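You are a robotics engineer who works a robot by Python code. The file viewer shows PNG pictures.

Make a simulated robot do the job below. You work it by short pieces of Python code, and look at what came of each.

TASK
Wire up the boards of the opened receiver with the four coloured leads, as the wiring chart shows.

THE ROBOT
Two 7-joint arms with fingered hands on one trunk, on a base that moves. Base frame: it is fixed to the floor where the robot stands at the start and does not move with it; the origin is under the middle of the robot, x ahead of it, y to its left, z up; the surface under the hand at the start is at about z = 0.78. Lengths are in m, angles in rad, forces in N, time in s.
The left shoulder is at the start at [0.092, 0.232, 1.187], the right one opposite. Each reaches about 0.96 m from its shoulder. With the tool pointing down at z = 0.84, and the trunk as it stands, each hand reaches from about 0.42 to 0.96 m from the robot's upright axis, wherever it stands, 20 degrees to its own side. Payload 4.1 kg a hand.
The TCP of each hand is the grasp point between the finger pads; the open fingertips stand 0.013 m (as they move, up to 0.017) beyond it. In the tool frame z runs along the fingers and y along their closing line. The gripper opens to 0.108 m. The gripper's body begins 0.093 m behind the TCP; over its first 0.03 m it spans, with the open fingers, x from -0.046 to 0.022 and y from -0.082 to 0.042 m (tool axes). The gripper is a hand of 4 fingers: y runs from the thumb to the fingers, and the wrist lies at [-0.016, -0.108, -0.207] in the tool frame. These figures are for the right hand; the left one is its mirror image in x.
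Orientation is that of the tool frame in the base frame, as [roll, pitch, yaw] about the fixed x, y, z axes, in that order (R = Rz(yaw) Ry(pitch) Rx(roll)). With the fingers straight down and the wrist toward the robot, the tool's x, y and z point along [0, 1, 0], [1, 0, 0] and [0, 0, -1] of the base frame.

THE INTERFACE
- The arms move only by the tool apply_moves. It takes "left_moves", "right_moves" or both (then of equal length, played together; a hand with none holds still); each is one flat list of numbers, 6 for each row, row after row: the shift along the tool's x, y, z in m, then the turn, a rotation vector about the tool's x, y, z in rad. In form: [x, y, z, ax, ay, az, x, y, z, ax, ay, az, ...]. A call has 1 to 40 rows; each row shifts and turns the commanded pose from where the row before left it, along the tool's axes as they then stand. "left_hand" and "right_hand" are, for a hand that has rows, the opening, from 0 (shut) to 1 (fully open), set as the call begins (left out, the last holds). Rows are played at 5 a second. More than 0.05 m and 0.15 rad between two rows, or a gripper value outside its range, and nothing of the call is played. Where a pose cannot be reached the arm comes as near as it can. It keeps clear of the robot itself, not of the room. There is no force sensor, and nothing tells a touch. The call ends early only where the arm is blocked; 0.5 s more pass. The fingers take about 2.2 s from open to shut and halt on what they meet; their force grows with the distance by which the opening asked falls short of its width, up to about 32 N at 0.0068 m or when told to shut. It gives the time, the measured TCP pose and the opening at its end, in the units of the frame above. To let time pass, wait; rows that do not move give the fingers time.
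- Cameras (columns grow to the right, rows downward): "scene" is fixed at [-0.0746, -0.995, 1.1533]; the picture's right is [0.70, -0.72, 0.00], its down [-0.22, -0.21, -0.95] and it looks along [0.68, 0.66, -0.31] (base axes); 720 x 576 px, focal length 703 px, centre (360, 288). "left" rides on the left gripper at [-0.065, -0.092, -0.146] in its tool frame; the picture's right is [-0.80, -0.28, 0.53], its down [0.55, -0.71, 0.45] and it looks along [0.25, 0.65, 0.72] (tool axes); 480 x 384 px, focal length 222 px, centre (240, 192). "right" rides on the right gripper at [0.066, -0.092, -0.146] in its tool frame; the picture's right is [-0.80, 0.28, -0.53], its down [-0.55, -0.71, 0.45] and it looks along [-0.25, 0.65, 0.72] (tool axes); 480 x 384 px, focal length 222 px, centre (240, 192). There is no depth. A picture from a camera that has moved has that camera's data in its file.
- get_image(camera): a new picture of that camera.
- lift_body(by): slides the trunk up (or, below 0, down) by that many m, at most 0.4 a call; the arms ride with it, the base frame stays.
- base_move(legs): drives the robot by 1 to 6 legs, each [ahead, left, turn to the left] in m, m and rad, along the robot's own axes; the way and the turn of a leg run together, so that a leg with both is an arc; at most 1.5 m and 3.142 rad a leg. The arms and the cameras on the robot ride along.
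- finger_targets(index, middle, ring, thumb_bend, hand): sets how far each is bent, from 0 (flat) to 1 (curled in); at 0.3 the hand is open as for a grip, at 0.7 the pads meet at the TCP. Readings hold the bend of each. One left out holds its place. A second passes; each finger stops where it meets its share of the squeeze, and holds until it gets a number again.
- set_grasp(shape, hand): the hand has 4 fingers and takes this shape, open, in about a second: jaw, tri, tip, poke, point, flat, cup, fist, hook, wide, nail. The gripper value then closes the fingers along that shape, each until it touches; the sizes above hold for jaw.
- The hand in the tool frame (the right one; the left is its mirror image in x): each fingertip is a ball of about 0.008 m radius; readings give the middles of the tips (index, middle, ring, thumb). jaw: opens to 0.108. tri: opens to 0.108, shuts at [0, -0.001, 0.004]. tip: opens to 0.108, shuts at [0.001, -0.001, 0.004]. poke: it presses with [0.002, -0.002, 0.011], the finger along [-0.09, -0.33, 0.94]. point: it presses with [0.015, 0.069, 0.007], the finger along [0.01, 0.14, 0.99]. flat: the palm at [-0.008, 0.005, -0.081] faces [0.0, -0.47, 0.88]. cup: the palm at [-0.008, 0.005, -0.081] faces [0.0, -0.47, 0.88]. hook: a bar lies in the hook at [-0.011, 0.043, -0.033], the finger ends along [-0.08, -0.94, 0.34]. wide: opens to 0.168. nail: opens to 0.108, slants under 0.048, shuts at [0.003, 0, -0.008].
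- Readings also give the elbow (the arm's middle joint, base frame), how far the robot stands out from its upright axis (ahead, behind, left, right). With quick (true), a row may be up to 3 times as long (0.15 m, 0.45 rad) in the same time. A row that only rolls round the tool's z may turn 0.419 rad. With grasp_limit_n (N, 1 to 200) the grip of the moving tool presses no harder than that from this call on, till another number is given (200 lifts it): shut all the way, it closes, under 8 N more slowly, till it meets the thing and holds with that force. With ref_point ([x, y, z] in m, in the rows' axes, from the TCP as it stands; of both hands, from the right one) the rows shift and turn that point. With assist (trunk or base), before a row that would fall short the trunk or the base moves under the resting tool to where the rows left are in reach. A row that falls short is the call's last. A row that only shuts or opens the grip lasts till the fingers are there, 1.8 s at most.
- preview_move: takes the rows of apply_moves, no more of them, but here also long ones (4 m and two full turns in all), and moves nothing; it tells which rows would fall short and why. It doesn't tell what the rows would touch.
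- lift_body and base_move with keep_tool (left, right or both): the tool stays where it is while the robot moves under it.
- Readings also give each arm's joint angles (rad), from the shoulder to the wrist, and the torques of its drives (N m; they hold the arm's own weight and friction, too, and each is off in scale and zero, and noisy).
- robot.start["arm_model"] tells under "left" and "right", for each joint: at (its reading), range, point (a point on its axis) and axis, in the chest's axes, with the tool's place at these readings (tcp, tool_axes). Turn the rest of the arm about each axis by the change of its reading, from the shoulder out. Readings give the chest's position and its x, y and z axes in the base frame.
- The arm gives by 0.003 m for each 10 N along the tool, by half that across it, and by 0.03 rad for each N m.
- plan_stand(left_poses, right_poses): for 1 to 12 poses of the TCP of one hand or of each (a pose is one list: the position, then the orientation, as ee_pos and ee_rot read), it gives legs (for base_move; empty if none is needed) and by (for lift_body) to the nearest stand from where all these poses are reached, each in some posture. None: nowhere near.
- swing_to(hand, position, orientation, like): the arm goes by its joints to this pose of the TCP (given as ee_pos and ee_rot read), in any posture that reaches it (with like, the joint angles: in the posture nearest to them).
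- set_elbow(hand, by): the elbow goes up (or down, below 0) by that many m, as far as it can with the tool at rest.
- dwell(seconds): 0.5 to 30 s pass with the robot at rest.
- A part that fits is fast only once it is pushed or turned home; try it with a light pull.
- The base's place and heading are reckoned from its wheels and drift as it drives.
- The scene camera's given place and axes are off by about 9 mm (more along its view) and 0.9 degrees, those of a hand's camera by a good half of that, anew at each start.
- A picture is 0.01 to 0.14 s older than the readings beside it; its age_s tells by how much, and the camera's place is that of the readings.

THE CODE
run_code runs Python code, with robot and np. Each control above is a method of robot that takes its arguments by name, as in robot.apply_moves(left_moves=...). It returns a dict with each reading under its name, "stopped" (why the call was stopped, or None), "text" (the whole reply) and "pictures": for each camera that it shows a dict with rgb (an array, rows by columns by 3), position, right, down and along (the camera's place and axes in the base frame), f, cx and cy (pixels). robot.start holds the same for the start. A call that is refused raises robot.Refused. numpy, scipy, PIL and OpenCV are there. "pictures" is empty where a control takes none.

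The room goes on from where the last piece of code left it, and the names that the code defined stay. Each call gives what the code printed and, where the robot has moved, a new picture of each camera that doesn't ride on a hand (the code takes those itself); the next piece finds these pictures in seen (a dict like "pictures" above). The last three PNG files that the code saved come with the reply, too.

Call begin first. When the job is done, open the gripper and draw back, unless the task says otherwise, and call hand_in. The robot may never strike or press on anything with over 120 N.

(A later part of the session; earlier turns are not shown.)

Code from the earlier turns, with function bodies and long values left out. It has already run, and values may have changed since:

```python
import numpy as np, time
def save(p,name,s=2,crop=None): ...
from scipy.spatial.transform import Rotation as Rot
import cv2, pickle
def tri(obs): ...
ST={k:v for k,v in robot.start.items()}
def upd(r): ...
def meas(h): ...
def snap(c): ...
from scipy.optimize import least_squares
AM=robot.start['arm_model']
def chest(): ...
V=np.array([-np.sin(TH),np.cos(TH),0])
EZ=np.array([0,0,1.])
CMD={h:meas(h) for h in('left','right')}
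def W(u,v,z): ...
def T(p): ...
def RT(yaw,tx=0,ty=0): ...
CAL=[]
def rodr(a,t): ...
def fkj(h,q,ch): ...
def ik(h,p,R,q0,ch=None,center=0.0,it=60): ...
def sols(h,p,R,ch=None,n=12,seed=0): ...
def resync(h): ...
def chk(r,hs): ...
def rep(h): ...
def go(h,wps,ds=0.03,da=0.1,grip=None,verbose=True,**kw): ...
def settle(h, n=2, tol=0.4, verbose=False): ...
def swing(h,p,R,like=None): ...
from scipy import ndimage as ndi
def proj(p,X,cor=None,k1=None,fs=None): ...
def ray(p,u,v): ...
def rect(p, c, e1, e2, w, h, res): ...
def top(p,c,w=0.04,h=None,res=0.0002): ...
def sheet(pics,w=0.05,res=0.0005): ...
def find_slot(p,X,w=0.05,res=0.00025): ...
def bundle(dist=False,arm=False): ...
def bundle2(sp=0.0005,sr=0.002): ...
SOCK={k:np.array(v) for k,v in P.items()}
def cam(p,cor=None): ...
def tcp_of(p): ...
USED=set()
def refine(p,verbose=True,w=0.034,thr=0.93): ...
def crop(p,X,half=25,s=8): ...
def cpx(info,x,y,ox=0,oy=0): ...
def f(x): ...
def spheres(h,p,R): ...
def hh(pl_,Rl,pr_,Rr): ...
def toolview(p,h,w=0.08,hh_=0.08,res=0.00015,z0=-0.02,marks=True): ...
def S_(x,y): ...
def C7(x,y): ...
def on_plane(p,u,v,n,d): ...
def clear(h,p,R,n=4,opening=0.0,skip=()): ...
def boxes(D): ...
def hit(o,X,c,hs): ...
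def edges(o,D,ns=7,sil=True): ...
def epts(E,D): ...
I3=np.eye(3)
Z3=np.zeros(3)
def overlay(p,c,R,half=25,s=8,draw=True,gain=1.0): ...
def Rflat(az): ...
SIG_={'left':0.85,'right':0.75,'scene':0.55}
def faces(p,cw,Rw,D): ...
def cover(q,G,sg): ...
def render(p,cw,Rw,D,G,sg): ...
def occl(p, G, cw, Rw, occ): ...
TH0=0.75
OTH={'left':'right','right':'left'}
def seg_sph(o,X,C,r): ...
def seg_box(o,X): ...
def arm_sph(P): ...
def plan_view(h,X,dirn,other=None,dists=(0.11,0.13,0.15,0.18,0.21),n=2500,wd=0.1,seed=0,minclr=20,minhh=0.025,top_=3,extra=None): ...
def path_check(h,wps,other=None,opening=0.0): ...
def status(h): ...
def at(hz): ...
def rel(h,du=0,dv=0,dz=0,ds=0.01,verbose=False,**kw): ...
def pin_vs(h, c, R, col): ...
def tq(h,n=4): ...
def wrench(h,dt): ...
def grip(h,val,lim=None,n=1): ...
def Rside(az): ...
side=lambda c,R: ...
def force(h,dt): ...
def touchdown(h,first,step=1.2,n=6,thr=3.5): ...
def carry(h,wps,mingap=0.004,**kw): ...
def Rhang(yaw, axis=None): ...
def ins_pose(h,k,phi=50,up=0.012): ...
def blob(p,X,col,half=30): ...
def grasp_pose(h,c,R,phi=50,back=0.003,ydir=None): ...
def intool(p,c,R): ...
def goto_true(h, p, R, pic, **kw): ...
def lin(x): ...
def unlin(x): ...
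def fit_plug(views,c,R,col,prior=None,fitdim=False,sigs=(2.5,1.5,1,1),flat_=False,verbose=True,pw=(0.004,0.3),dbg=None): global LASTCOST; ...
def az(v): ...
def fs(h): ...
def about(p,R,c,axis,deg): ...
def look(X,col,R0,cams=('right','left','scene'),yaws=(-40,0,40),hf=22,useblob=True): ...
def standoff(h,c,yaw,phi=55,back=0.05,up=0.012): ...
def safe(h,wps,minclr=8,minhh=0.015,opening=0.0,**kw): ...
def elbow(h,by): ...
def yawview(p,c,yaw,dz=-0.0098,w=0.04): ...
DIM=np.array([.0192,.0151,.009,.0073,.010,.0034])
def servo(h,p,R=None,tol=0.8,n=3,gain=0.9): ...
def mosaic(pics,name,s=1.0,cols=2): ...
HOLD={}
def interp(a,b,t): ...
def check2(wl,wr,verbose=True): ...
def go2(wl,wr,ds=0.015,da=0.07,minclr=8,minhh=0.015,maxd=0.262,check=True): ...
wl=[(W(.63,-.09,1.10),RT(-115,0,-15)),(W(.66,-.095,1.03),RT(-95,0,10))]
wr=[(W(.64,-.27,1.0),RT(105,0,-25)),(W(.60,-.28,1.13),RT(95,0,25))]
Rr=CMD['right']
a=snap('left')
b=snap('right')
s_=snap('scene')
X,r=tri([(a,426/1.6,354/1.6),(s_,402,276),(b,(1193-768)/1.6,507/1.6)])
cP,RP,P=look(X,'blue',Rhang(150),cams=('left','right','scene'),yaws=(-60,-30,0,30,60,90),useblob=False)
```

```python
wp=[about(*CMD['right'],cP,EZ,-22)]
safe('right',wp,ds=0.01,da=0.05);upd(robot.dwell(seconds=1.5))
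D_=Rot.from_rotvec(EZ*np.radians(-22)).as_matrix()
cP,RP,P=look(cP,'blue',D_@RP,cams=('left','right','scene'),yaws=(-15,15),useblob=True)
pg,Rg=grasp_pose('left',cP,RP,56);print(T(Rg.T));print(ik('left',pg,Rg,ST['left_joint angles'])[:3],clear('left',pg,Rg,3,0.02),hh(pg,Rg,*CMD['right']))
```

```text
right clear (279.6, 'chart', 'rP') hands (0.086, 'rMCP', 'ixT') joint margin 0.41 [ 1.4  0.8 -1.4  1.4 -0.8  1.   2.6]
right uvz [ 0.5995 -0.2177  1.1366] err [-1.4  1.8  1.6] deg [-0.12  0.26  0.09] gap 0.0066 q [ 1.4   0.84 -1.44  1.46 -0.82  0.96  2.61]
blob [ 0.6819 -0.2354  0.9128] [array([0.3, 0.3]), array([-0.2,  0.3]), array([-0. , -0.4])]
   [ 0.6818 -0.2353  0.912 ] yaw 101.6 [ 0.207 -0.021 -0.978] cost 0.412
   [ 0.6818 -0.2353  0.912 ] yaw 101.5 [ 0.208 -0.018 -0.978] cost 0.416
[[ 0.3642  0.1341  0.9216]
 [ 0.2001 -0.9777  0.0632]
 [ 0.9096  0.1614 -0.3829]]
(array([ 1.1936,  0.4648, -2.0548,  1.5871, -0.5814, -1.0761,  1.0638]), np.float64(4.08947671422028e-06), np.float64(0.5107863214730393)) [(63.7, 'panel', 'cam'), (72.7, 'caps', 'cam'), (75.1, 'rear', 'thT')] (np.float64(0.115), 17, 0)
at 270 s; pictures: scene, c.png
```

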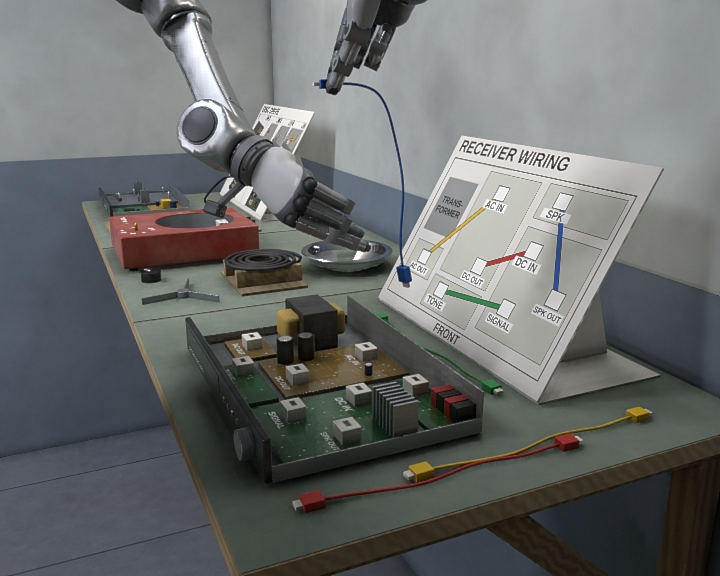

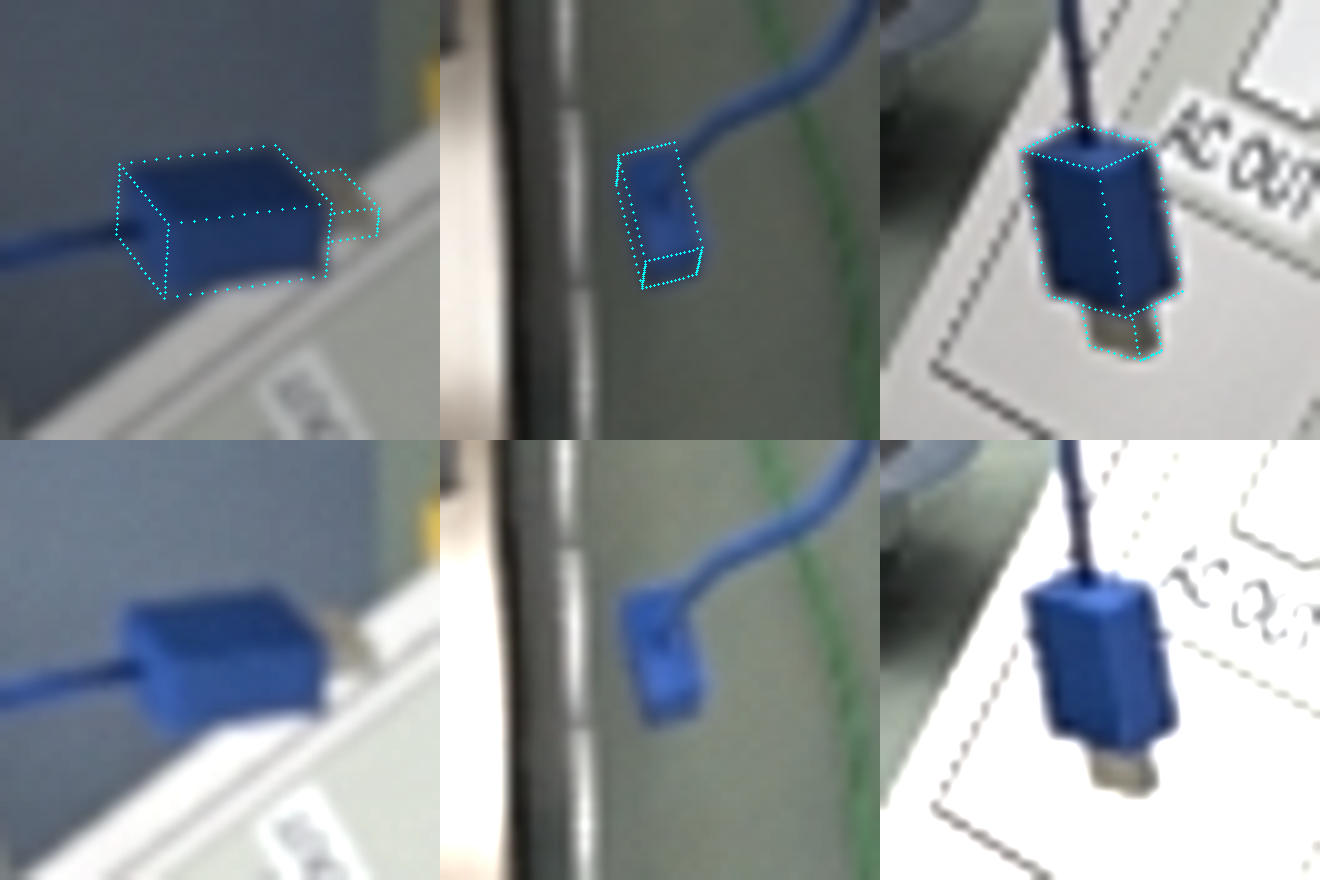

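```python
def air_approach(h,c,R,col,phi=56,ydir=None,cams=None):
    o=OTH[h];pg,Rg=grasp_pose(h,c,R,phi,ydir=ydir)
    hz=Rg[:,2]-R[:,2]*(R[:,2]@Rg[:,2]);hz/=np.linalg.norm(hz)
    safe(h,[(pg-0.04*hz,Rg)],opening=0.02,ds=0.012,da=0.07,grip=0.36)
    b=snap(h);refine(b,False)
    goto_true(h,pg-0.004*hz,Rg,b,ds=0.006,da=0.05,verbose=False)
    b=servo(h,pg,n=2)
    P=[b,snap(o)];refine(P[1],False)
    if cams: P.append(snap('scene'))
    c2,R2=fit_plug([(p,I3,Z3) for p in P],c,R,col,sigs=(1.5,1,1),pw=(0.003,0.05));print('plug moved',(T(c2-c)*1000).round(1),'yaw %.1f -> %.1f'%(az(R[:,0]),az(R2[:,0])))
    pg,_=grasp_pose(h,c2,R,phi,ydir=ydir)
    grip(h,0.23,None,4)
    b=servo(h,pg,n=2);P=[b,snap(o),snap('scene')];refine(P[1],False)
    print('plug in tool',(intool(b,c2,R2)[0]*1000).round(1),'want',(Rg.T@(c2-pg)*1000).round(1))
    mosaic([overlay(P[0],c2,R2,44,5,gain=1.3),overlay(P[1],c2,R2,22,10),overlay(P[2],c2,R2,36,6)],'c.png',1,3)
    return c2,R2
def air_close(h,c,R,col,f=22):
    grip(h,0.0,5,6);grip(h,0.0,f,4)
    P=[snap(h),snap(OTH[h]),snap('scene')];refine(P[0],False);refine(P[1],False)
    HOLD[h]=intool(P[0],c,R)
    mosaic([overlay(P[0],c,R,44,5,gain=1.3),overlay(P[1],c,R,22,10),overlay(P[2],c,R,36,6)],'c.png',1,3)
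cP,RP=air_approach('left',cP,RP,'blue',56)
```

```text
left clear (48.3, 'panel', 'cam') hands (0.091, 'rMCP', 'thT') joint margin 0.46 [ 1.1  0.4 -2.1  1.7 -0.6 -1.2  1. ]
left uvz [ 0.6417 -0.2446  0.9084] err [ 1.1 -0.7 -0.7] deg [-0.13 -0.28  0.4 ] gap 0.04 q [ 1.15  0.45 -2.05  1.67 -0.59 -1.18  1.  ]
  to go [4.1 0.8 1.3]
  to go [ 1.  -0.5 -0.8]
  to go [-0.4  0.1  0.7]
px [951, 225] cost/px 0.308
plug moved [ 0.1  1.3 -0.3] yaw 101.6 -> 107.5
left gap 0.0259 tips [-0.0001, 0.0204, 0.0041] [0.0009, -0.0211, 0.0035]
  to go [-0.4  2.1  0. ]
  to go [-0.   0.8  0. ]
plug in tool [-3.3 -0.8  4.8] want [-3.5  0.   4.7]
at 278 s; pictures: scene, c.png
```

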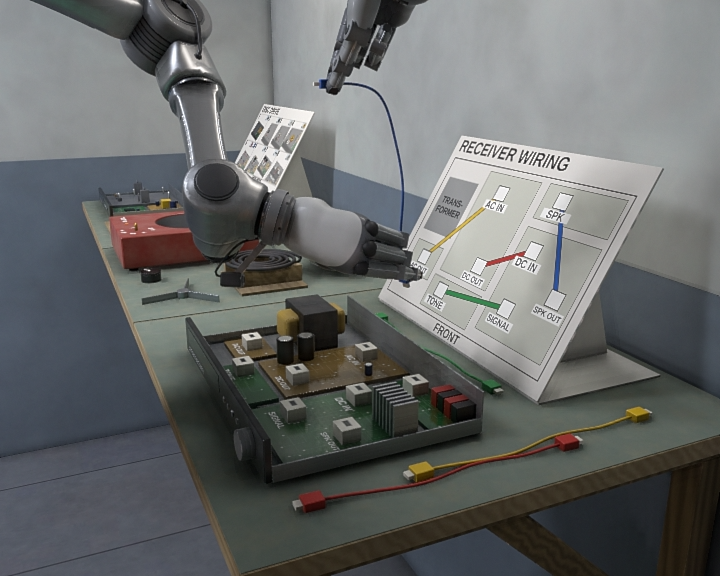

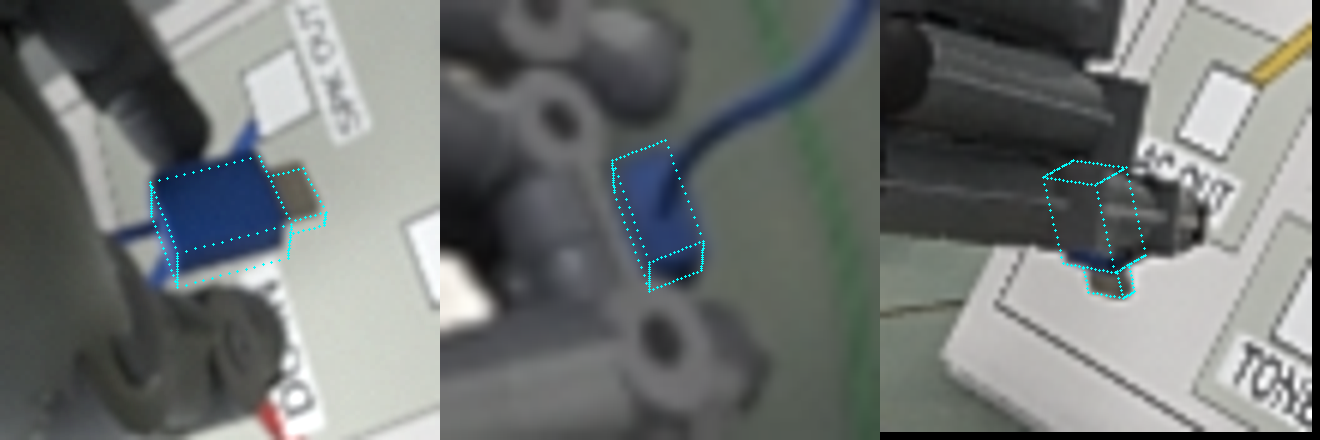

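```python
air_close('left',cP,RP,'blue');print(HOLD['left'])
```

```text
left gap 0.0134 tips [-0.0014, 0.0137, 0.004] [-0.0005, -0.0149, 0.0035]
left gap 0.0114 tips [-0.0018, 0.0121, 0.005] [-0.0002, -0.0126, 0.0023]
(array([-0.0033, -0.0007,  0.0048]), array([[-0.0786,  0.581 , -0.8101],
       [-0.9943, -0.1042,  0.0217],
       [-0.0718,  0.8072,  0.5859]]))
at 281 s; pictures: scene, c.png
```

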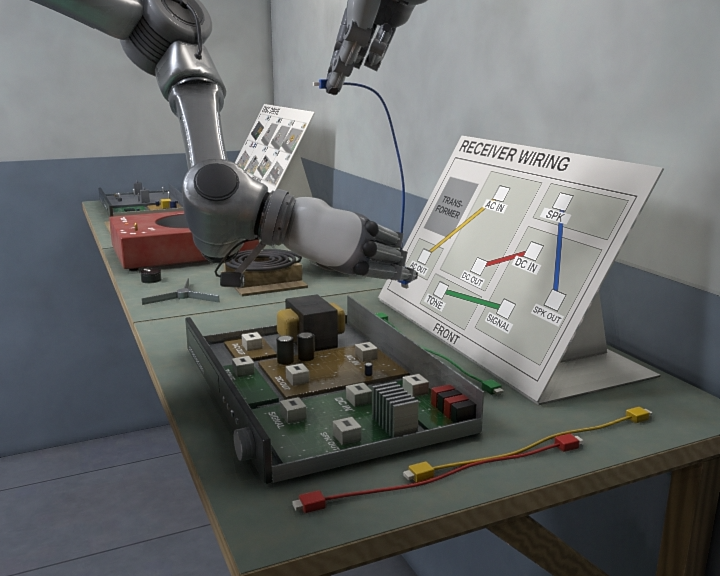

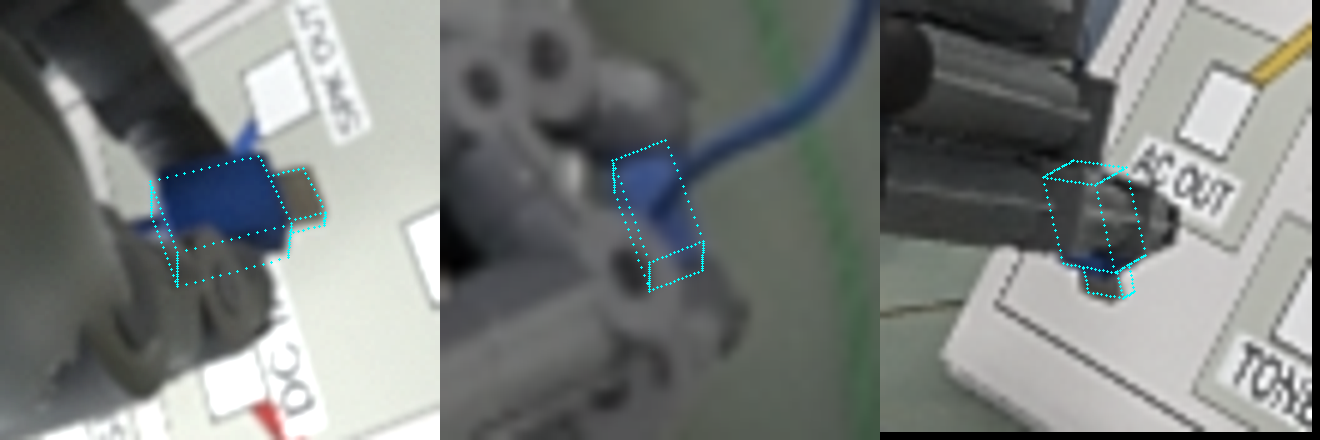

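```python
TIPD=DIM[0]/2+DIM[3]
def plug_goal(h,tip,yaw=None):
    # tool pose that puts the held plug's blade tip at `tip`, upright, width along the slot
    ct,Rt=HOLD[h];yaw=90+TH0 if yaw is None else yaw
    Rp=Rhang(yaw)
    y=Rp@Rt.T[:,1]
    if (y@V>0)!=(h=='right'): Rp=Rhang(yaw+180)
    R=Rp@Rt.T;return np.array(tip)+TIPD*EZ-R@ct,R
def plug_now(h,pic=None):
    p,R=tcp_of(pic) if pic is not None else meas(h);ct,Rt=HOLD[h];return p+R@ct,R@Rt
gl=plug_goal('left',W(.655,-.165,.875));gr=plug_goal('right',SOCK['SPK']+0.04*EZ)
wl=[(W(.68,-.17,.94),gl[1]),(W(.67,-.155,.93),gl[1]),gl]
wr=[(W(.62,-.29,1.08),RT(85,0,5)),(W(.65,-.33,.97),RT(90,0,-35)),gr]
go2(wl,wr)
a=snap('left');b=snap('right');s_=snap('scene');refine(a);refine(b)
mosaic([a,b],'c.png',1.6)
```

```text
clear {'left': (48.1, 'trafo', 'thT'), 'right': (35.1, 'rear', 'thT')} hands (0.042, 'ixMCP', 'ixMCP') arms 0.042 max dist 0.224 margins {'left': 0.5, 'right': 0.02} [ 1.2  0.7 -2.   1.7 -0.9 -0.5  1.3] [ 0.6  0.8 -1.   1.7 -2.8  0.3  2.6]
NOT SAFE
Traceback (most recent call last):
  File "code65", line 15, in <module>
    go2(wl,wr)
    ~~~^^^^^^^
  File "code58", line 23, in go2
    if a<minclr or b_<minhh or m<0.03 or dm>maxd: print('NOT SAFE');raise Short()
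                                                                    ^^^^^^^^^^^^^
Short
at 281 s; pictures: none, as the robot has not moved
```

```python
go2(wl[:2],wr[:2]);print(T(np.array(ST['right_elbow'])))
for s in sols('right',*gr,n=14): print(round(s[0],2),s[1].round(2),T(s[2][3]).round(2))
check2(wl[2:],wr[2:])
```

```text
clear {'left': (70.9, 'panel', 'cam'), 'right': (132.5, 'rear', 'ixT')} hands (0.053, 'rMCP', 'ixPIP') arms 0.053 max dist 0.224 margins {'left': 0.5, 'right': 0.43} [ 1.3  0.8 -2.   1.7 -0.9 -0.5  1.3] [ 1.2  1.  -1.5  1.8 -1.9  0.3  2.5]
left uvz [ 0.6708 -0.1536  0.9311] err [0.8 1.4 1.1] deg [0.32 0.21 0.3 ] gap 0.0113 q [ 1.27  0.8  -2.02  1.68 -0.87 -0.48  1.26]
right uvz [ 0.6495 -0.3286  0.9703] err [-0.5  1.4  0.3] deg [-0.03  0.16  0.  ] gap 0.0066 q [ 1.16  1.03 -1.51  1.76 -1.97  0.31  2.55]
[ 0.4112 -0.7053  1.3014]
0.94 [ 0.59  0.8  -1.3   1.57 -0.97 -0.23  0.73] [ 0.32 -0.68  1.11]
0.88 [ 0.45  0.73 -1.14  1.63 -0.54 -0.22  0.15] [ 0.29 -0.67  1.07]
0.86 [ 0.27  0.56 -0.6   1.54 -2.    0.35  1.33] [ 0.24 -0.63  1.02]
clear {'left': (48.1, 'trafo', 'thT'), 'right': (35.1, 'rear', 'thT')} hands (0.042, 'ixMCP', 'ixMCP') arms 0.042 max dist 0.176 margins {'left': 0.54, 'right': 0.02} [ 1.2  0.7 -2.   1.6 -0.9 -0.5  1.3] [ 0.6  0.8 -1.   1.7 -2.8  0.2  2.6]
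at 287 s; pictures: scene
```

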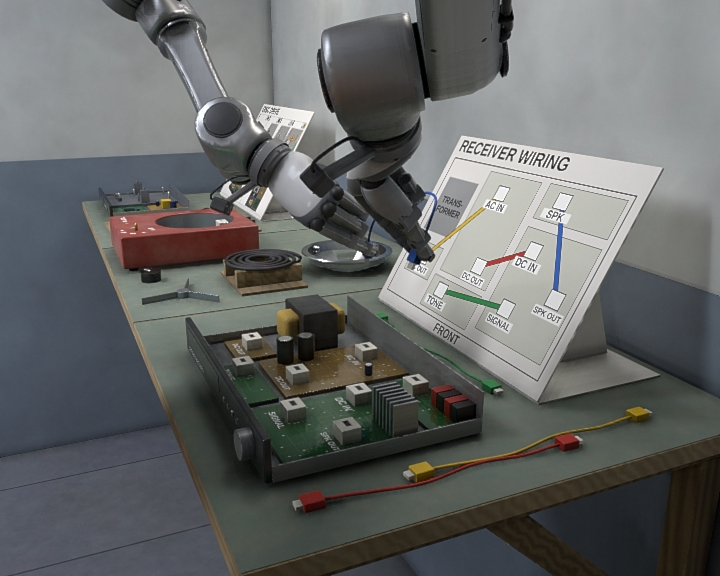

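```python
def manifold(h,p,R,q0,n=60,step=0.15):
    ch=chest();rg=np.array(AM[h]['range']);out=[]
    q0,e,m,P=ik(h,p,R,q0)
    for sg in(1,-1):
        q=q0.copy();nv=None;seq_=[]
        for i in range(n):
            _,_,J,P=fkj(h,q,ch);v=np.linalg.svd(J)[2][-1]
            v=v*np.sign(v@nv) if nv is not None else v*sg*np.sign(v[0]);nv=v
            q,e,m,P=ik(h,p,R,q+step*v)
            if e>1e-3 or m<0.01: break
            seq_.append((q.copy(),m,T(P[3])))
        out=seq_[::-1]+[(q0,0,T(fkj(h,q0,ch)[3][3]))] if sg==1 else out+seq_
    return out
for x in manifold('right',*CMD['right'],ST['right_joint angles'])[::3]: print(x[0].round(2),round(x[1],2),x[2].round(2))
print()
for x in manifold('right',*gr,[0.59,0.8,-1.3,1.57,-0.97,-0.23,0.73])[::3]: print(x[0].round(2),round(x[1],2),x[2].round(2))
```

```text
[ 1.37  1.01 -1.77  1.77 -2.2   0.19  2.93] 0.07 [ 0.44 -0.68  1.35]
[ 1.23  1.03 -1.61  1.75 -1.99  0.25  2.61] 0.39 [ 0.42 -0.7   1.32]
[ 1.02  1.03 -1.34  1.74 -1.9   0.39  2.38] 0.62 [ 0.4  -0.71  1.27]
[ 0.8   0.97 -1.04  1.74 -1.91  0.57  2.23] 0.78 [ 0.37 -0.71  1.21]
[ 0.61  0.85 -0.74  1.73 -1.96  0.77  2.09] 0.78 [ 0.34 -0.7   1.14]
[ 0.46  0.67 -0.47  1.74 -2.05  0.98  1.94] 0.78 [ 0.31 -0.66  1.08]
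[ 0.37  0.46 -0.22  1.74 -2.17  1.2   1.78] 0.69 [ 0.28 -0.6   1.02]
[ 0.32  0.23  0.01  1.76 -2.32  1.4   1.6 ] 0.54 [ 0.26 -0.53  0.99]
[ 0.31 -0.01  0.23  1.79 -2.48  1.57  1.41] 0.38 [ 0.26 -0.45  0.98]
[ 0.35 -0.23  0.46  1.82 -2.67  1.7   1.19] 0.17 [ 0.26 -0.37  0.99]

[ 1.38  0.62 -2.48  1.56 -1.   -0.91  1.66] 0.09 [ 0.49 -0.57  1.29]
[ 1.21  0.75 -2.19  1.55 -1.09 -0.72  1.49] 0.38 [ 0.46 -0.62  1.25]
[ 1.01  0.83 -1.89  1.55 -1.15 -0.54  1.32] 0.68 [ 0.42 -0.66  1.21]
[ 0.81  0.84 -1.59  1.55 -1.15 -0.37  1.12] 0.96 [ 0.38 -0.68  1.16]
[ 0.63  0.81 -1.35  1.56 -1.04 -0.25  0.84] 0.95 [ 0.34 -0.68  1.12]
[ 0.52  0.77 -1.22  1.59 -0.81 -0.21  0.5 ] 0.92 [ 0.31 -0.68  1.09]
[ 0.45  0.74 -1.14  1.63 -0.55 -0.22  0.16] 0.88 [ 0.29 -0.67  1.07]
[ 0.38  0.7  -1.06  1.68 -0.28 -0.25 -0.18] 0.83 [ 0.27 -0.66  1.06]
[ 0.32  0.64 -0.97  1.73 -0.03 -0.3  -0.52] 0.78 [ 0.25 -0.65  1.04]
[ 0.25  0.57 -0.84  1.78  0.22 -0.37 -0.85] 0.73 [ 0.23 -0.63  1.02]
[ 0.18  0.47 -0.69  1.82  0.42 -0.48 -1.18] 0.7 [ 0.21 -0.6   1.  ]
[ 0.11  0.32 -0.51  1.84  0.57 -0.63 -1.49] 0.67 [ 0.18 -0.55  0.97]
[ 0.06  0.12 -0.3   1.85  0.65 -0.81 -1.77] 0.52 [ 0.16 -0.49  0.96]
[ 0.05 -0.11 -0.09  1.85  0.65 -1.   -2.03] 0.29 [ 0.16 -0.41  0.96]
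[ 0.09 -0.33  0.16  1.84  0.59 -1.18 -2.26] 0.07 [ 0.17 -0.33  0.98]
at 287 s; pictures: none, as the robot has not moved
```

```python
def sim(h,q,start,wps):
    mm=9;q=np.array(q,float)
    for w in wps:
        for t in np.linspace(0,1,16)[1:]:
            q,e,m,P=ik(h,*interp(start,w,t),q);mm=min(mm,m if e<1e-3 else -1)
        start=w
    return round(float(mm),2),q.round(2),T(P[3]).round(2)
mf=manifold('right',*CMD['right'],ST['right_joint angles'])
mid1=(W(.655,-.32,.88),CMD['right'][1]);mid2=(W(.65,-.33,.97),gr[1]);mid3=(W(.65,-.33,.95),RT(100,0,-50))
for x in mf[1:20:3]:
    print(x[2].round(2));
    for wps in([gr],[mid1,gr],[mid2,gr],[mid3,gr]): print('     ',sim('right',x[0],CMD['right'],wps))
```

```text
[ 0.43 -0.68  1.34]
      (0.0, array([ 0.6 ,  0.81, -1.05,  1.69, -2.86,  0.25,  2.62]), array([ 0.33, -0.69,  1.12]))
      (0.0, array([ 0.6 ,  0.81, -1.05,  1.69, -2.86,  0.25,  2.62]), array([ 0.33, -0.69,  1.12]))
      (0.0, array([ 0.6 ,  0.81, -1.05,  1.69, -2.86,  0.25,  2.62]), array([ 0.33, -0.69,  1.12]))
      (0.02, array([ 0.59,  0.81, -1.04,  1.68, -2.84,  0.25,  2.6 ]), array([ 0.33, -0.69,  1.12]))
[ 0.41 -0.7   1.3 ]
      (0.03, array([ 0.59,  0.81, -1.04,  1.68, -2.83,  0.25,  2.58]), array([ 0.33, -0.69,  1.12]))
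      (0.14, array([ 0.56,  0.8 , -1.  ,  1.66, -2.73,  0.23,  2.45]), array([ 0.32, -0.68,  1.11]))
      (0.0, array([ 0.6 ,  0.81, -1.05,  1.69, -2.86,  0.25,  2.62]), array([ 0.33, -0.69,  1.12]))
      (0.24, array([ 0.54,  0.78, -0.97,  1.64, -2.62,  0.22,  2.31]), array([ 0.32, -0.68,  1.1 ]))
[ 0.39 -0.71  1.25]
      (0.2, array([ 0.55,  0.79, -0.98,  1.65, -2.66,  0.22,  2.36]), array([ 0.32, -0.68,  1.11]))
      (0.29, array([ 0.52,  0.78, -0.95,  1.63, -2.57,  0.22,  2.25]), array([ 0.31, -0.68,  1.1 ]))
      (0.15, array([ 0.56,  0.8 , -1.  ,  1.66, -2.72,  0.23,  2.44]), array([ 0.32, -0.68,  1.11]))
      (0.47, array([ 0.48,  0.75, -0.9 ,  1.6 , -2.39,  0.21,  2.02]), array([ 0.3 , -0.68,  1.09]))
[ 0.36 -0.71  1.18]
      (0.42, array([ 0.49,  0.76, -0.91,  1.61, -2.44,  0.21,  2.08]), array([ 0.3 , -0.68,  1.09]))
      (0.49, array([ 0.47,  0.75, -0.89,  1.59, -2.37,  0.21,  1.98]), array([ 0.3 , -0.68,  1.08]))
      (0.37, array([ 0.5 ,  0.77, -0.93,  1.62, -2.5 ,  0.21,  2.15]), array([ 0.31, -0.68,  1.1 ]))
      (0.63, array([ 0.42,  0.72, -0.84,  1.57, -2.23,  0.22,  1.79]), array([ 0.29, -0.67,  1.07]))
[ 0.33 -0.69  1.12]
      (0.69, array([ 0.4 ,  0.7 , -0.81,  1.56, -2.17,  0.23,  1.7 ]), array([ 0.28, -0.67,  1.06]))
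      (0.74, array([ 0.38,  0.68, -0.78,  1.56, -2.13,  0.24,  1.63]), array([ 0.28, -0.66,  1.06]))
      (0.61, array([ 0.42,  0.71, -0.84,  1.57, -2.22,  0.22,  1.78]), array([ 0.29, -0.67,  1.07]))
      (0.78, array([ 0.33,  0.64, -0.71,  1.55, -2.05,  0.28,  1.49]), array([ 0.26, -0.65,  1.04]))
[ 0.3  -0.64  1.06]
      (0.71, array([ 0.25,  0.54, -0.56,  1.54, -1.99,  0.38,  1.29]), array([ 0.23, -0.63,  1.02]))
      (0.75, array([ 0.23,  0.52, -0.54,  1.54, -1.99,  0.4 ,  1.26]), array([ 0.23, -0.62,  1.01]))
      (0.69, array([ 0.26,  0.56, -0.59,  1.54, -2.  ,  0.36,  1.32]), array([ 0.24, -0.63,  1.02]))
      (0.78, array([ 0.2 ,  0.47, -0.47,  1.54, -1.99,  0.46,  1.19]), array([ 0.22, -0.61,  1.  ]))
[ 0.28 -0.58  1.01]
      (0.63, array([ 0.13,  0.31, -0.28,  1.54, -2.03,  0.61,  1.02]), array([ 0.19, -0.56,  0.97]))
      (0.63, array([ 0.12,  0.29, -0.26,  1.54, -2.03,  0.63,  1.01]), array([ 0.19, -0.55,  0.97]))
      (0.63, array([ 0.13,  0.31, -0.28,  1.54, -2.02,  0.61,  1.03]), array([ 0.19, -0.56,  0.98]))
      (0.65, array([ 0.11,  0.25, -0.21,  1.54, -2.05,  0.67,  0.97]), array([ 0.18, -0.54,  0.97]))
at 287 s; pictures: none, as the robot has not moved
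```

```python
elbow('right',-0.15)
go2(wl[2:],wr[2:])
a=snap('left');b=snap('right');s_=snap('scene');refine(a);refine(b)
mosaic([a,b],'c.png',1.6)
c,R=plug_now('right',b)
mosaic([overlay(p,c,R,30,8,gain=1.3) for p in(b,a,s_)],'d.png',1,3)
```

```text
right elbow [ 0.3439 -0.709   1.1563] [ 0.66  0.88 -0.8   1.75 -1.96  0.74  2.14]
clear {'left': (48.1, 'trafo', 'thT'), 'right': (35.1, 'rear', 'thT')} hands (0.042, 'ixMCP', 'ixMCP') arms 0.042 max dist 0.176 margins {'left': 0.54, 'right': 0.54} [ 1.2  0.7 -2.   1.6 -0.9 -0.5  1.3] [ 0.5  0.7 -0.9  1.6 -2.3  0.2  1.9]
left uvz [ 0.6539 -0.1661  0.8993] err [ 1.  -0.5  1.9] deg [0.42 0.2  0.32] gap 0.0106 q [ 1.22  0.75 -2.03  1.67 -0.86 -0.53  1.22]
right uvz [ 0.6594 -0.3075  0.8728] err [-1.7  0.7  1.3] deg [-0.26  0.34  0.2 ] gap 0.0066 q [ 0.45  0.74 -0.85  1.63 -2.36  0.26  1.95]
left ['DCOUT', 'ACIN', 'DCIN', 'SPKOUT'] d [ 0.33 -0.92 -1.08] [0.02 0.02 0.01] rms 0.01
right ['DCOUT', 'DCIN', 'SPK'] d [-0.06 -0.27 -0.55] [ 0.   -0.04 -0.02] rms 0.02
at 291 s; pictures: scene, c.png, d.png
```

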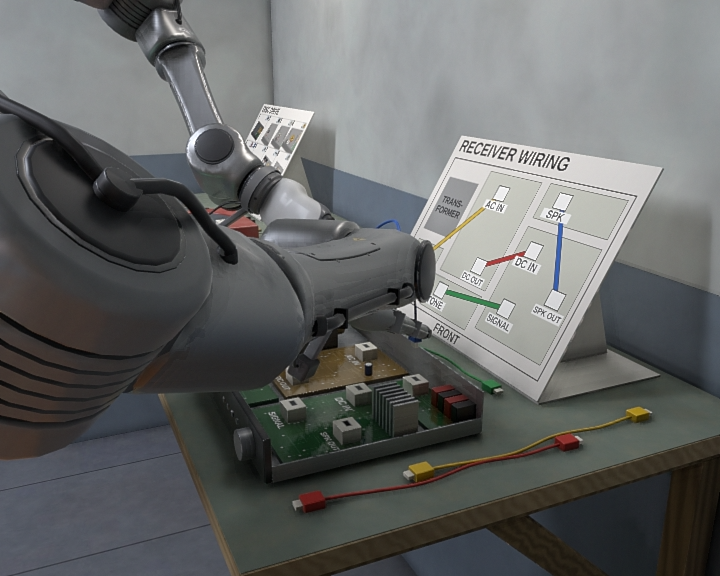

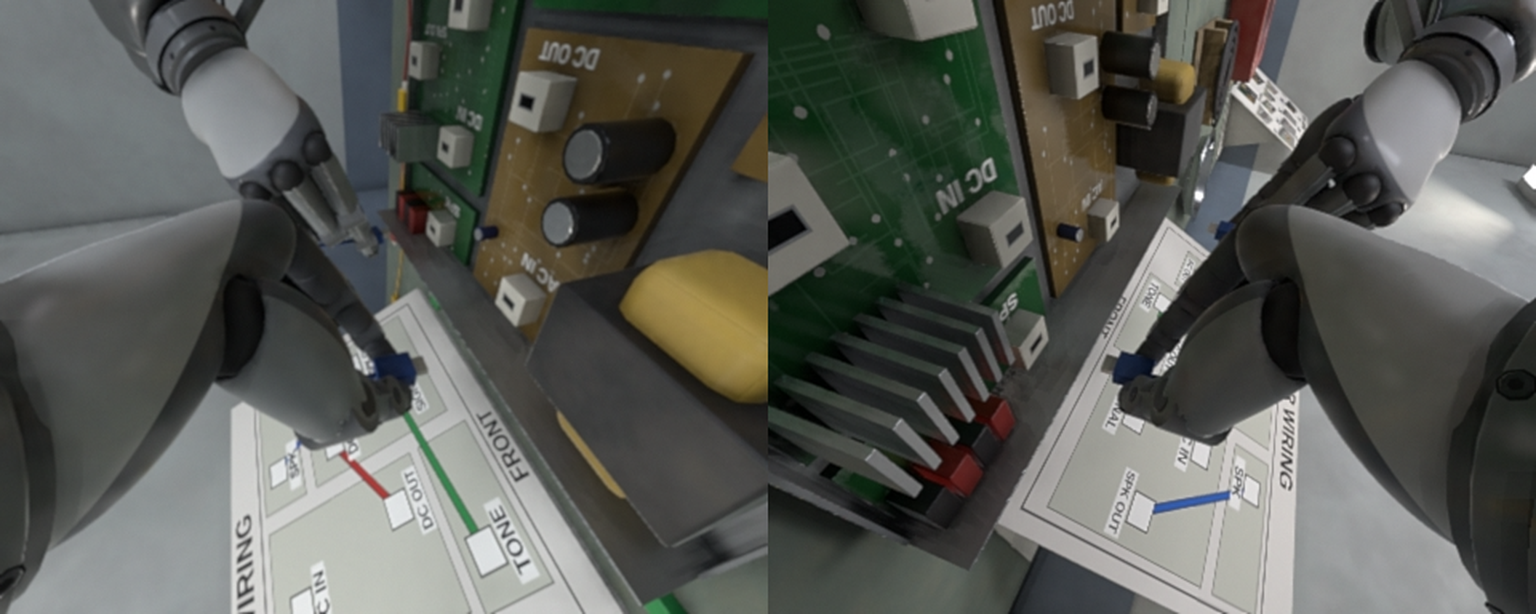

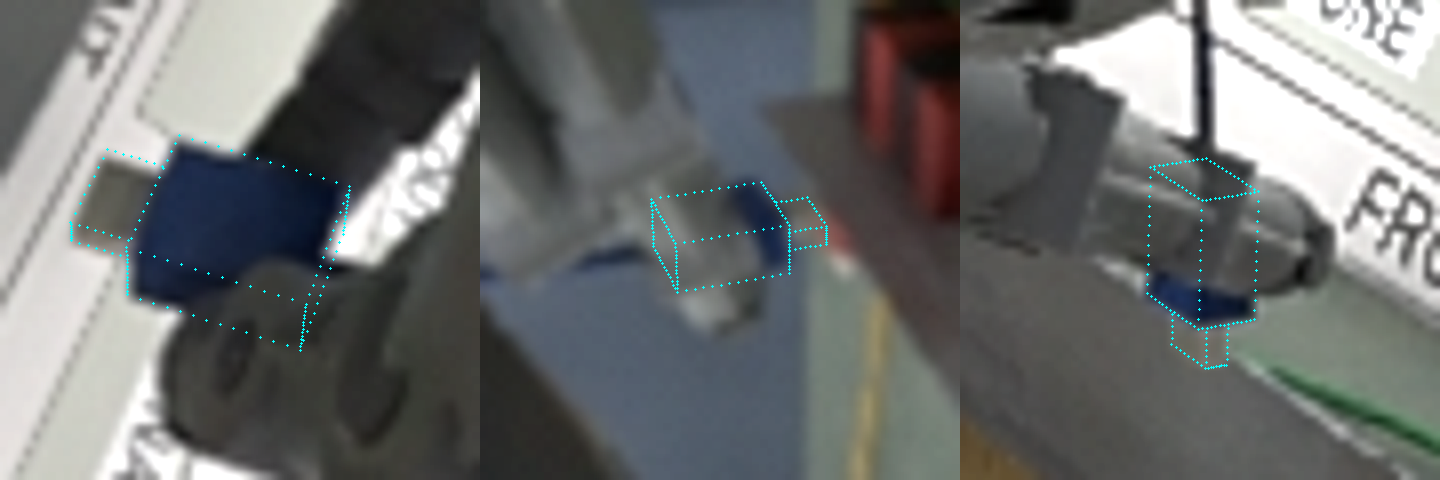

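```python
OCC=np.array([[0,-.0150,.003,.0108],[0,-.022,-.006,.0118],[0,-.030,-.017,.0145],[-.002,-.038,-.032,.014],[-.003,-.042,-.048,.017],[.0005,.0135,.004,.0085],[.002,.019,-.004,.009],[.003,.024,-.011,.0115],[.005,.031,-.022,.011]])
def occs(h,p,R):
    S=OCC.copy()
    if h=='left': S[:,0]*=-1
    return [(p+R@s[:3],s[3]) for s in S]
def shot(h,cams=('own','other','scene')):
    P=[]
    for c in cams:
        p=snap({'own':h,'other':OTH[h],'scene':'scene'}[c])
        if c!='scene': refine(p,False)
        P.append(p)
    return P
def fit_hold(h,shots,col,pw=(0.002,0.06),sigs=(1.3,1,1)):
    views=[]
    for P in shots:
        t,M=tcp_of(P[0])
        for p in P: views.append((p,M,t,occs(h,t,M)))
    c0,R0=HOLD[h];c,R=fit_plug(views,c0,R0,col,sigs=sigs,pw=pw)
    print(h,'in tool',(c*1000).round(1),'tip shift',((c+TIPD*R[:,2]-c0-TIPD*R0[:,2])*1000).round(1),'turn',np.degrees(Rot.from_matrix(R0.T@R).as_rotvec()).round(1),'phi %.1f'%np.degrees(np.arctan2(abs(R[0,2]),R[2,2])))
    HOLD[h]=(c,R)
def slot_draw(im,p,k,info):
    x0,y0,s=info;R=Rhang(90+TH0)
    for hw,ht,col in((.006,.00275,(255,255,0)),(.012,.011,(255,128,0))):
        for t in np.linspace(-1,1,9):
            for X in(SOCK[k]+t*hw*R[:,0]+sg*ht*R[:,1] for sg in(1,-1)):
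                q=proj(p,X);cv2.circle(im,(int((q[0]-x0)*s),int((q[1]-y0)*s)),1,col,-1)
            for X in(SOCK[k]+sg*hw*R[:,0]+t*ht*R[:,1] for sg in(1,-1)):
                q=proj(p,X);cv2.circle(im,(int((q[0]-x0)*s),int((q[1]-y0)*s)),1,col,-1)
def show_ins(h,P,k,name='c.png',hf=24,s=10,gain=1.3):
    c,R=plug_now(h,P[0]);tip=c+TIPD*R[:,2];ims=[];raw=[]
    for p in P:
        im,info=crop(p,tip-0.004*R[:,2],hf,s);im=np.clip(im*gain,0,255).astype(np.uint8);raw.append(im.copy())
        o=R.T@(cam(p)[0]-c)
        for q in proj(p,c+epts(edges(o,DIM,12,False),DIM)@R.T): cv2.circle(im,(int((q[0]-info[0])*s),int((q[1]-info[1])*s)),1,(0,255,255),-1)
        slot_draw(im,p,k,info);ims.append(im)
    mosaic(ims+raw,name,1,len(P))
    print('tip - slot (u,v,z mm)',(T(tip-SOCK[k])*1000).round(2),'axis',T(R[:,2]).round(3),'yaw %.1f'%(az(R[:,0])%180))
S1=[b,a,s_]
fit_hold('right',[S1],'blue')
g=plug_goal('right',SOCK['SPK']+0.007*EZ);print(clear('right',*g,4,0.0))
gl2=(CMD['left'][0]+W(0,0,-.008),CMD['left'][1])
goto_true('right',*g,b,ds=0.008,da=0.03)
S2=shot('right');fit_hold('right',[S1,S2],'blue');show_ins('right',S2,'SPK')
```

```text
px [759, 197, 178] cost/px 0.396
right in tool [ 5.5 -0.1  4.3] tip shift [ 0.2 -1.2 -0.7] turn [ 0.7 -3.4  5.1] phi 60.6
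[(8.3, 'rear', 'thT'), (13.2, 'rear', 'ixT'), (17.6, 'term', 'thT'), (18.8, 'sSPK', 'thT')]
right uvz [ 0.6634 -0.3069  0.8383] err [ 2.   1.4 -0.1] deg [ 0.42  0.19 -0.2 ] gap 0.0066 q [ 0.67  0.81 -1.25  1.45 -2.23 -0.12  2.05]
px [763, 200, 175, 762, 170, 153] cost/px 0.372
right in tool [ 5.5 -0.2  4.2] tip shift [ 0.1 -0.1 -0.2] turn [ 0.4 -0.1 -0.2] phi 61.0
tip - slot (u,v,z mm) [1.22 1.67 4.68] axis [-0.009  0.007 -1.   ] yaw 91.0
at 292 s; pictures: scene, c.png
```

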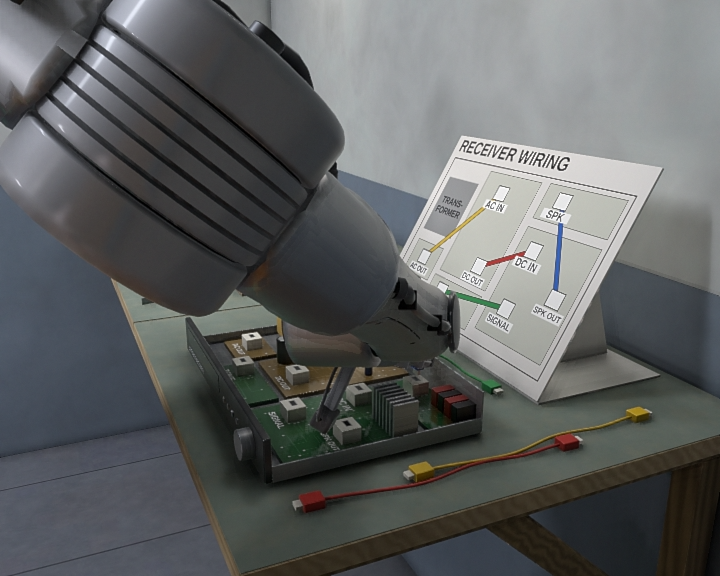

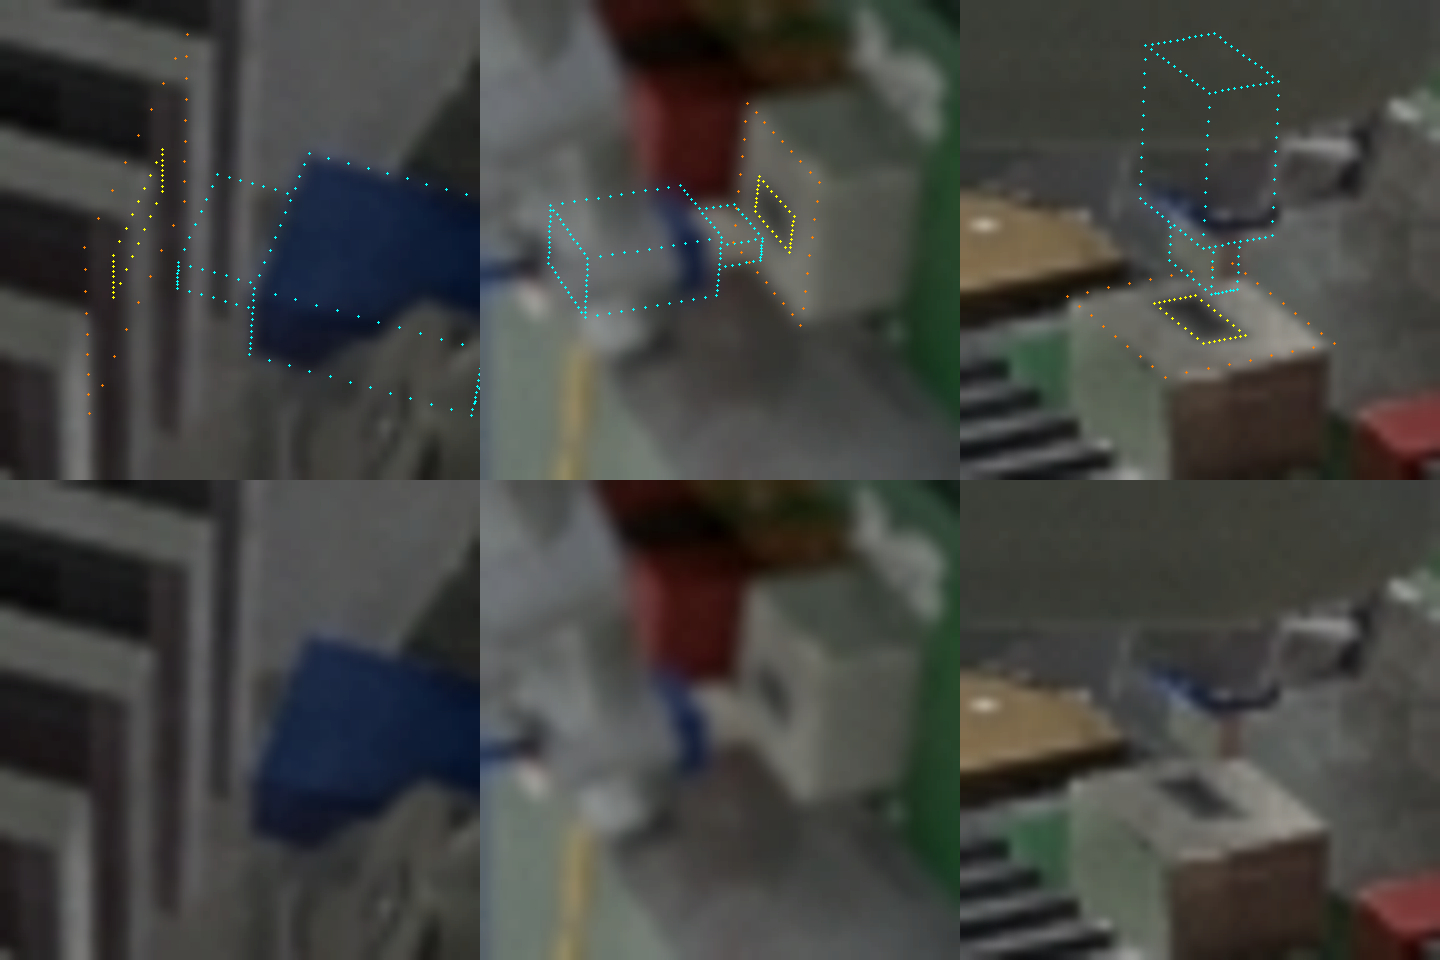

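```python
def quad(k,hw,ht):
    R=Rhang(90+TH0);return SOCK[k]+np.array([[-1,-1],[1,-1],[1,1],[-1,1]])*[hw,ht]@R[:,:2].T
def find_slot2(p,k,rng=4):
    o,Rc=cam(p)
    if (SOCK[k]-o)@Rc[:,2]<0.03 or o[2]<SOCK[k][2]+0.01: return None,0
    qs,qo=proj(p,quad(k,.00575,.00265)),proj(p,quad(k,.012,.011));Hh,Ww=p['rgb'].shape[:2]
    if qs.min()<3 or qs[:,0].max()>Ww-3 or qs[:,1].max()>Hh-3: return None,0
    x0,y0=np.floor(qo.min(0)).astype(int);x1,y1=np.ceil(qo.max(0)).astype(int);yy,xx=np.mgrid[y0:y1,x0:x1];G=np.c_[xx.ravel(),yy.ravel()]+0.5
    sg=SIG_[p['cam']]*1.1;m=cover(qo,G,sg*1.3)>0.9;G=G[m]
    if m.sum()<15: return None,0
    t=cover(qs,G,sg);t=t-t.mean();t/=np.linalg.norm(t)+1e-9;g=lin(p['rgb'].astype(float).mean(2))
    def sc(d):
        I_=ndi.map_coordinates(g,[G[:,1]-.5+d[1],G[:,0]-.5+d[0]],order=1,mode='nearest');I_=I_-I_.mean();return I_@t/(np.linalg.norm(I_)+1e-9)
    gs=np.arange(-rng,rng+.1,1.0);best=min((sc((a,b)),a,b) for a in gs for b in gs);d=np.array(best[1:]);v=best[0]
    for st in(.5,.25,.12,.06):
        v,a,b=min((sc(d+[a,b]),a,b) for a in(-st,0,st) for b in(-st,0,st));d=d+[a,b]
    return proj(p,SOCK[k])+d,-v
def refine(p,verbose=True,thr=0.9):
    p.pop('d',None);p['n']=0
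    for it in range(2):
        ob=[]
        for k in SOCK:
            if k in USED: continue
            uv,q=find_slot2(p,k,5 if it==0 else 1)
            if q>thr: ob.append((k,uv,q))
        if not ob:
            if verbose: print(p['cam'],'no sockets')
            p.pop('d',None);return 0
        def f(d):
            p['d']=d;return np.r_[np.concatenate([(proj(p,SOCK[k])-uv)/0.12 for k,uv,_ in ob]),d[:3]/0.001,d[3:]/0.0012]
        s=least_squares(f,np.zeros(6),loss='soft_l1',x_scale=0.001);p['d']=s.x
    if verbose: print(p['cam'],[(k,round(float(q),2)) for k,_,q in ob],'d',(T(s.x[:3])*1000).round(2),np.degrees(T(s.x[3:])).round(2),'rms %.2f'%(np.sqrt((s.fun[:-6]**2).mean())*0.12))
    p['n']=len(ob);return len(ob)
for p in (CAL[4],S1[0],S1[1],S2[0],S2[1]):
    print('old',None if 'd' not in p else (T(p['d'][:3])*1000).round(2));refine(p)
save(S2[0],'r.png',2)
fit_hold('right',[S1,S2],'blue');show_ins('right',S2,'SPK')
```

```text
old [-1.16  0.42 -0.2 ]
right [('ACOUT', 0.99), ('TONE', 0.98), ('DCOUT', 0.98), ('ACIN', 0.99), ('DCIN', 0.97), ('SIG', 0.97), ('SPKOUT', 0.96), ('SPK', 0.97)] d [-1.19  0.48 -0.24] [-0.02  0.02  0.03] rms 0.05
old [-0.06 -0.27 -0.55]
right [('DCOUT', 0.95), ('ACIN', 0.97), ('DCIN', 0.98), ('SPK', 0.96)] d [ 0.04 -0.19 -0.62] [-0.03 -0.03 -0.03] rms 0.04
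old [ 0.33 -0.92 -1.08]
left [('DCOUT', 0.96), ('ACIN', 0.99), ('DCIN', 0.99), ('SPKOUT', 0.99), ('SPK', 0.97)] d [ 0.38 -0.98 -1.11] [0.06 0.02 0.02] rms 0.04
old None
right [('DCOUT', 0.97), ('SPKOUT', 0.93)] d [0.68 0.68 0.78] [-0.04  0.    0.04] rms 0.02
old [ 0.32 -0.93 -1.12]
left [('DCOUT', 0.96), ('ACIN', 0.99), ('DCIN', 0.99), ('SPKOUT', 0.98), ('SPK', 0.92)] d [ 0.31 -0.81 -1.03] [0.06 0.05 0.03] rms 0.15
px [773, 194, 185, 773, 170, 150] cost/px 0.374
right in tool [ 5.6 -0.5  3.8] tip shift [ 0.2 -0.3 -0.5] turn [ 0.1 -0.1  0.8] phi 61.1
tip - slot (u,v,z mm) [1.46 1.98 5.54] axis [-0.011  0.004 -1.   ] yaw 90.2
at 292 s; pictures: r.png, c.png
```

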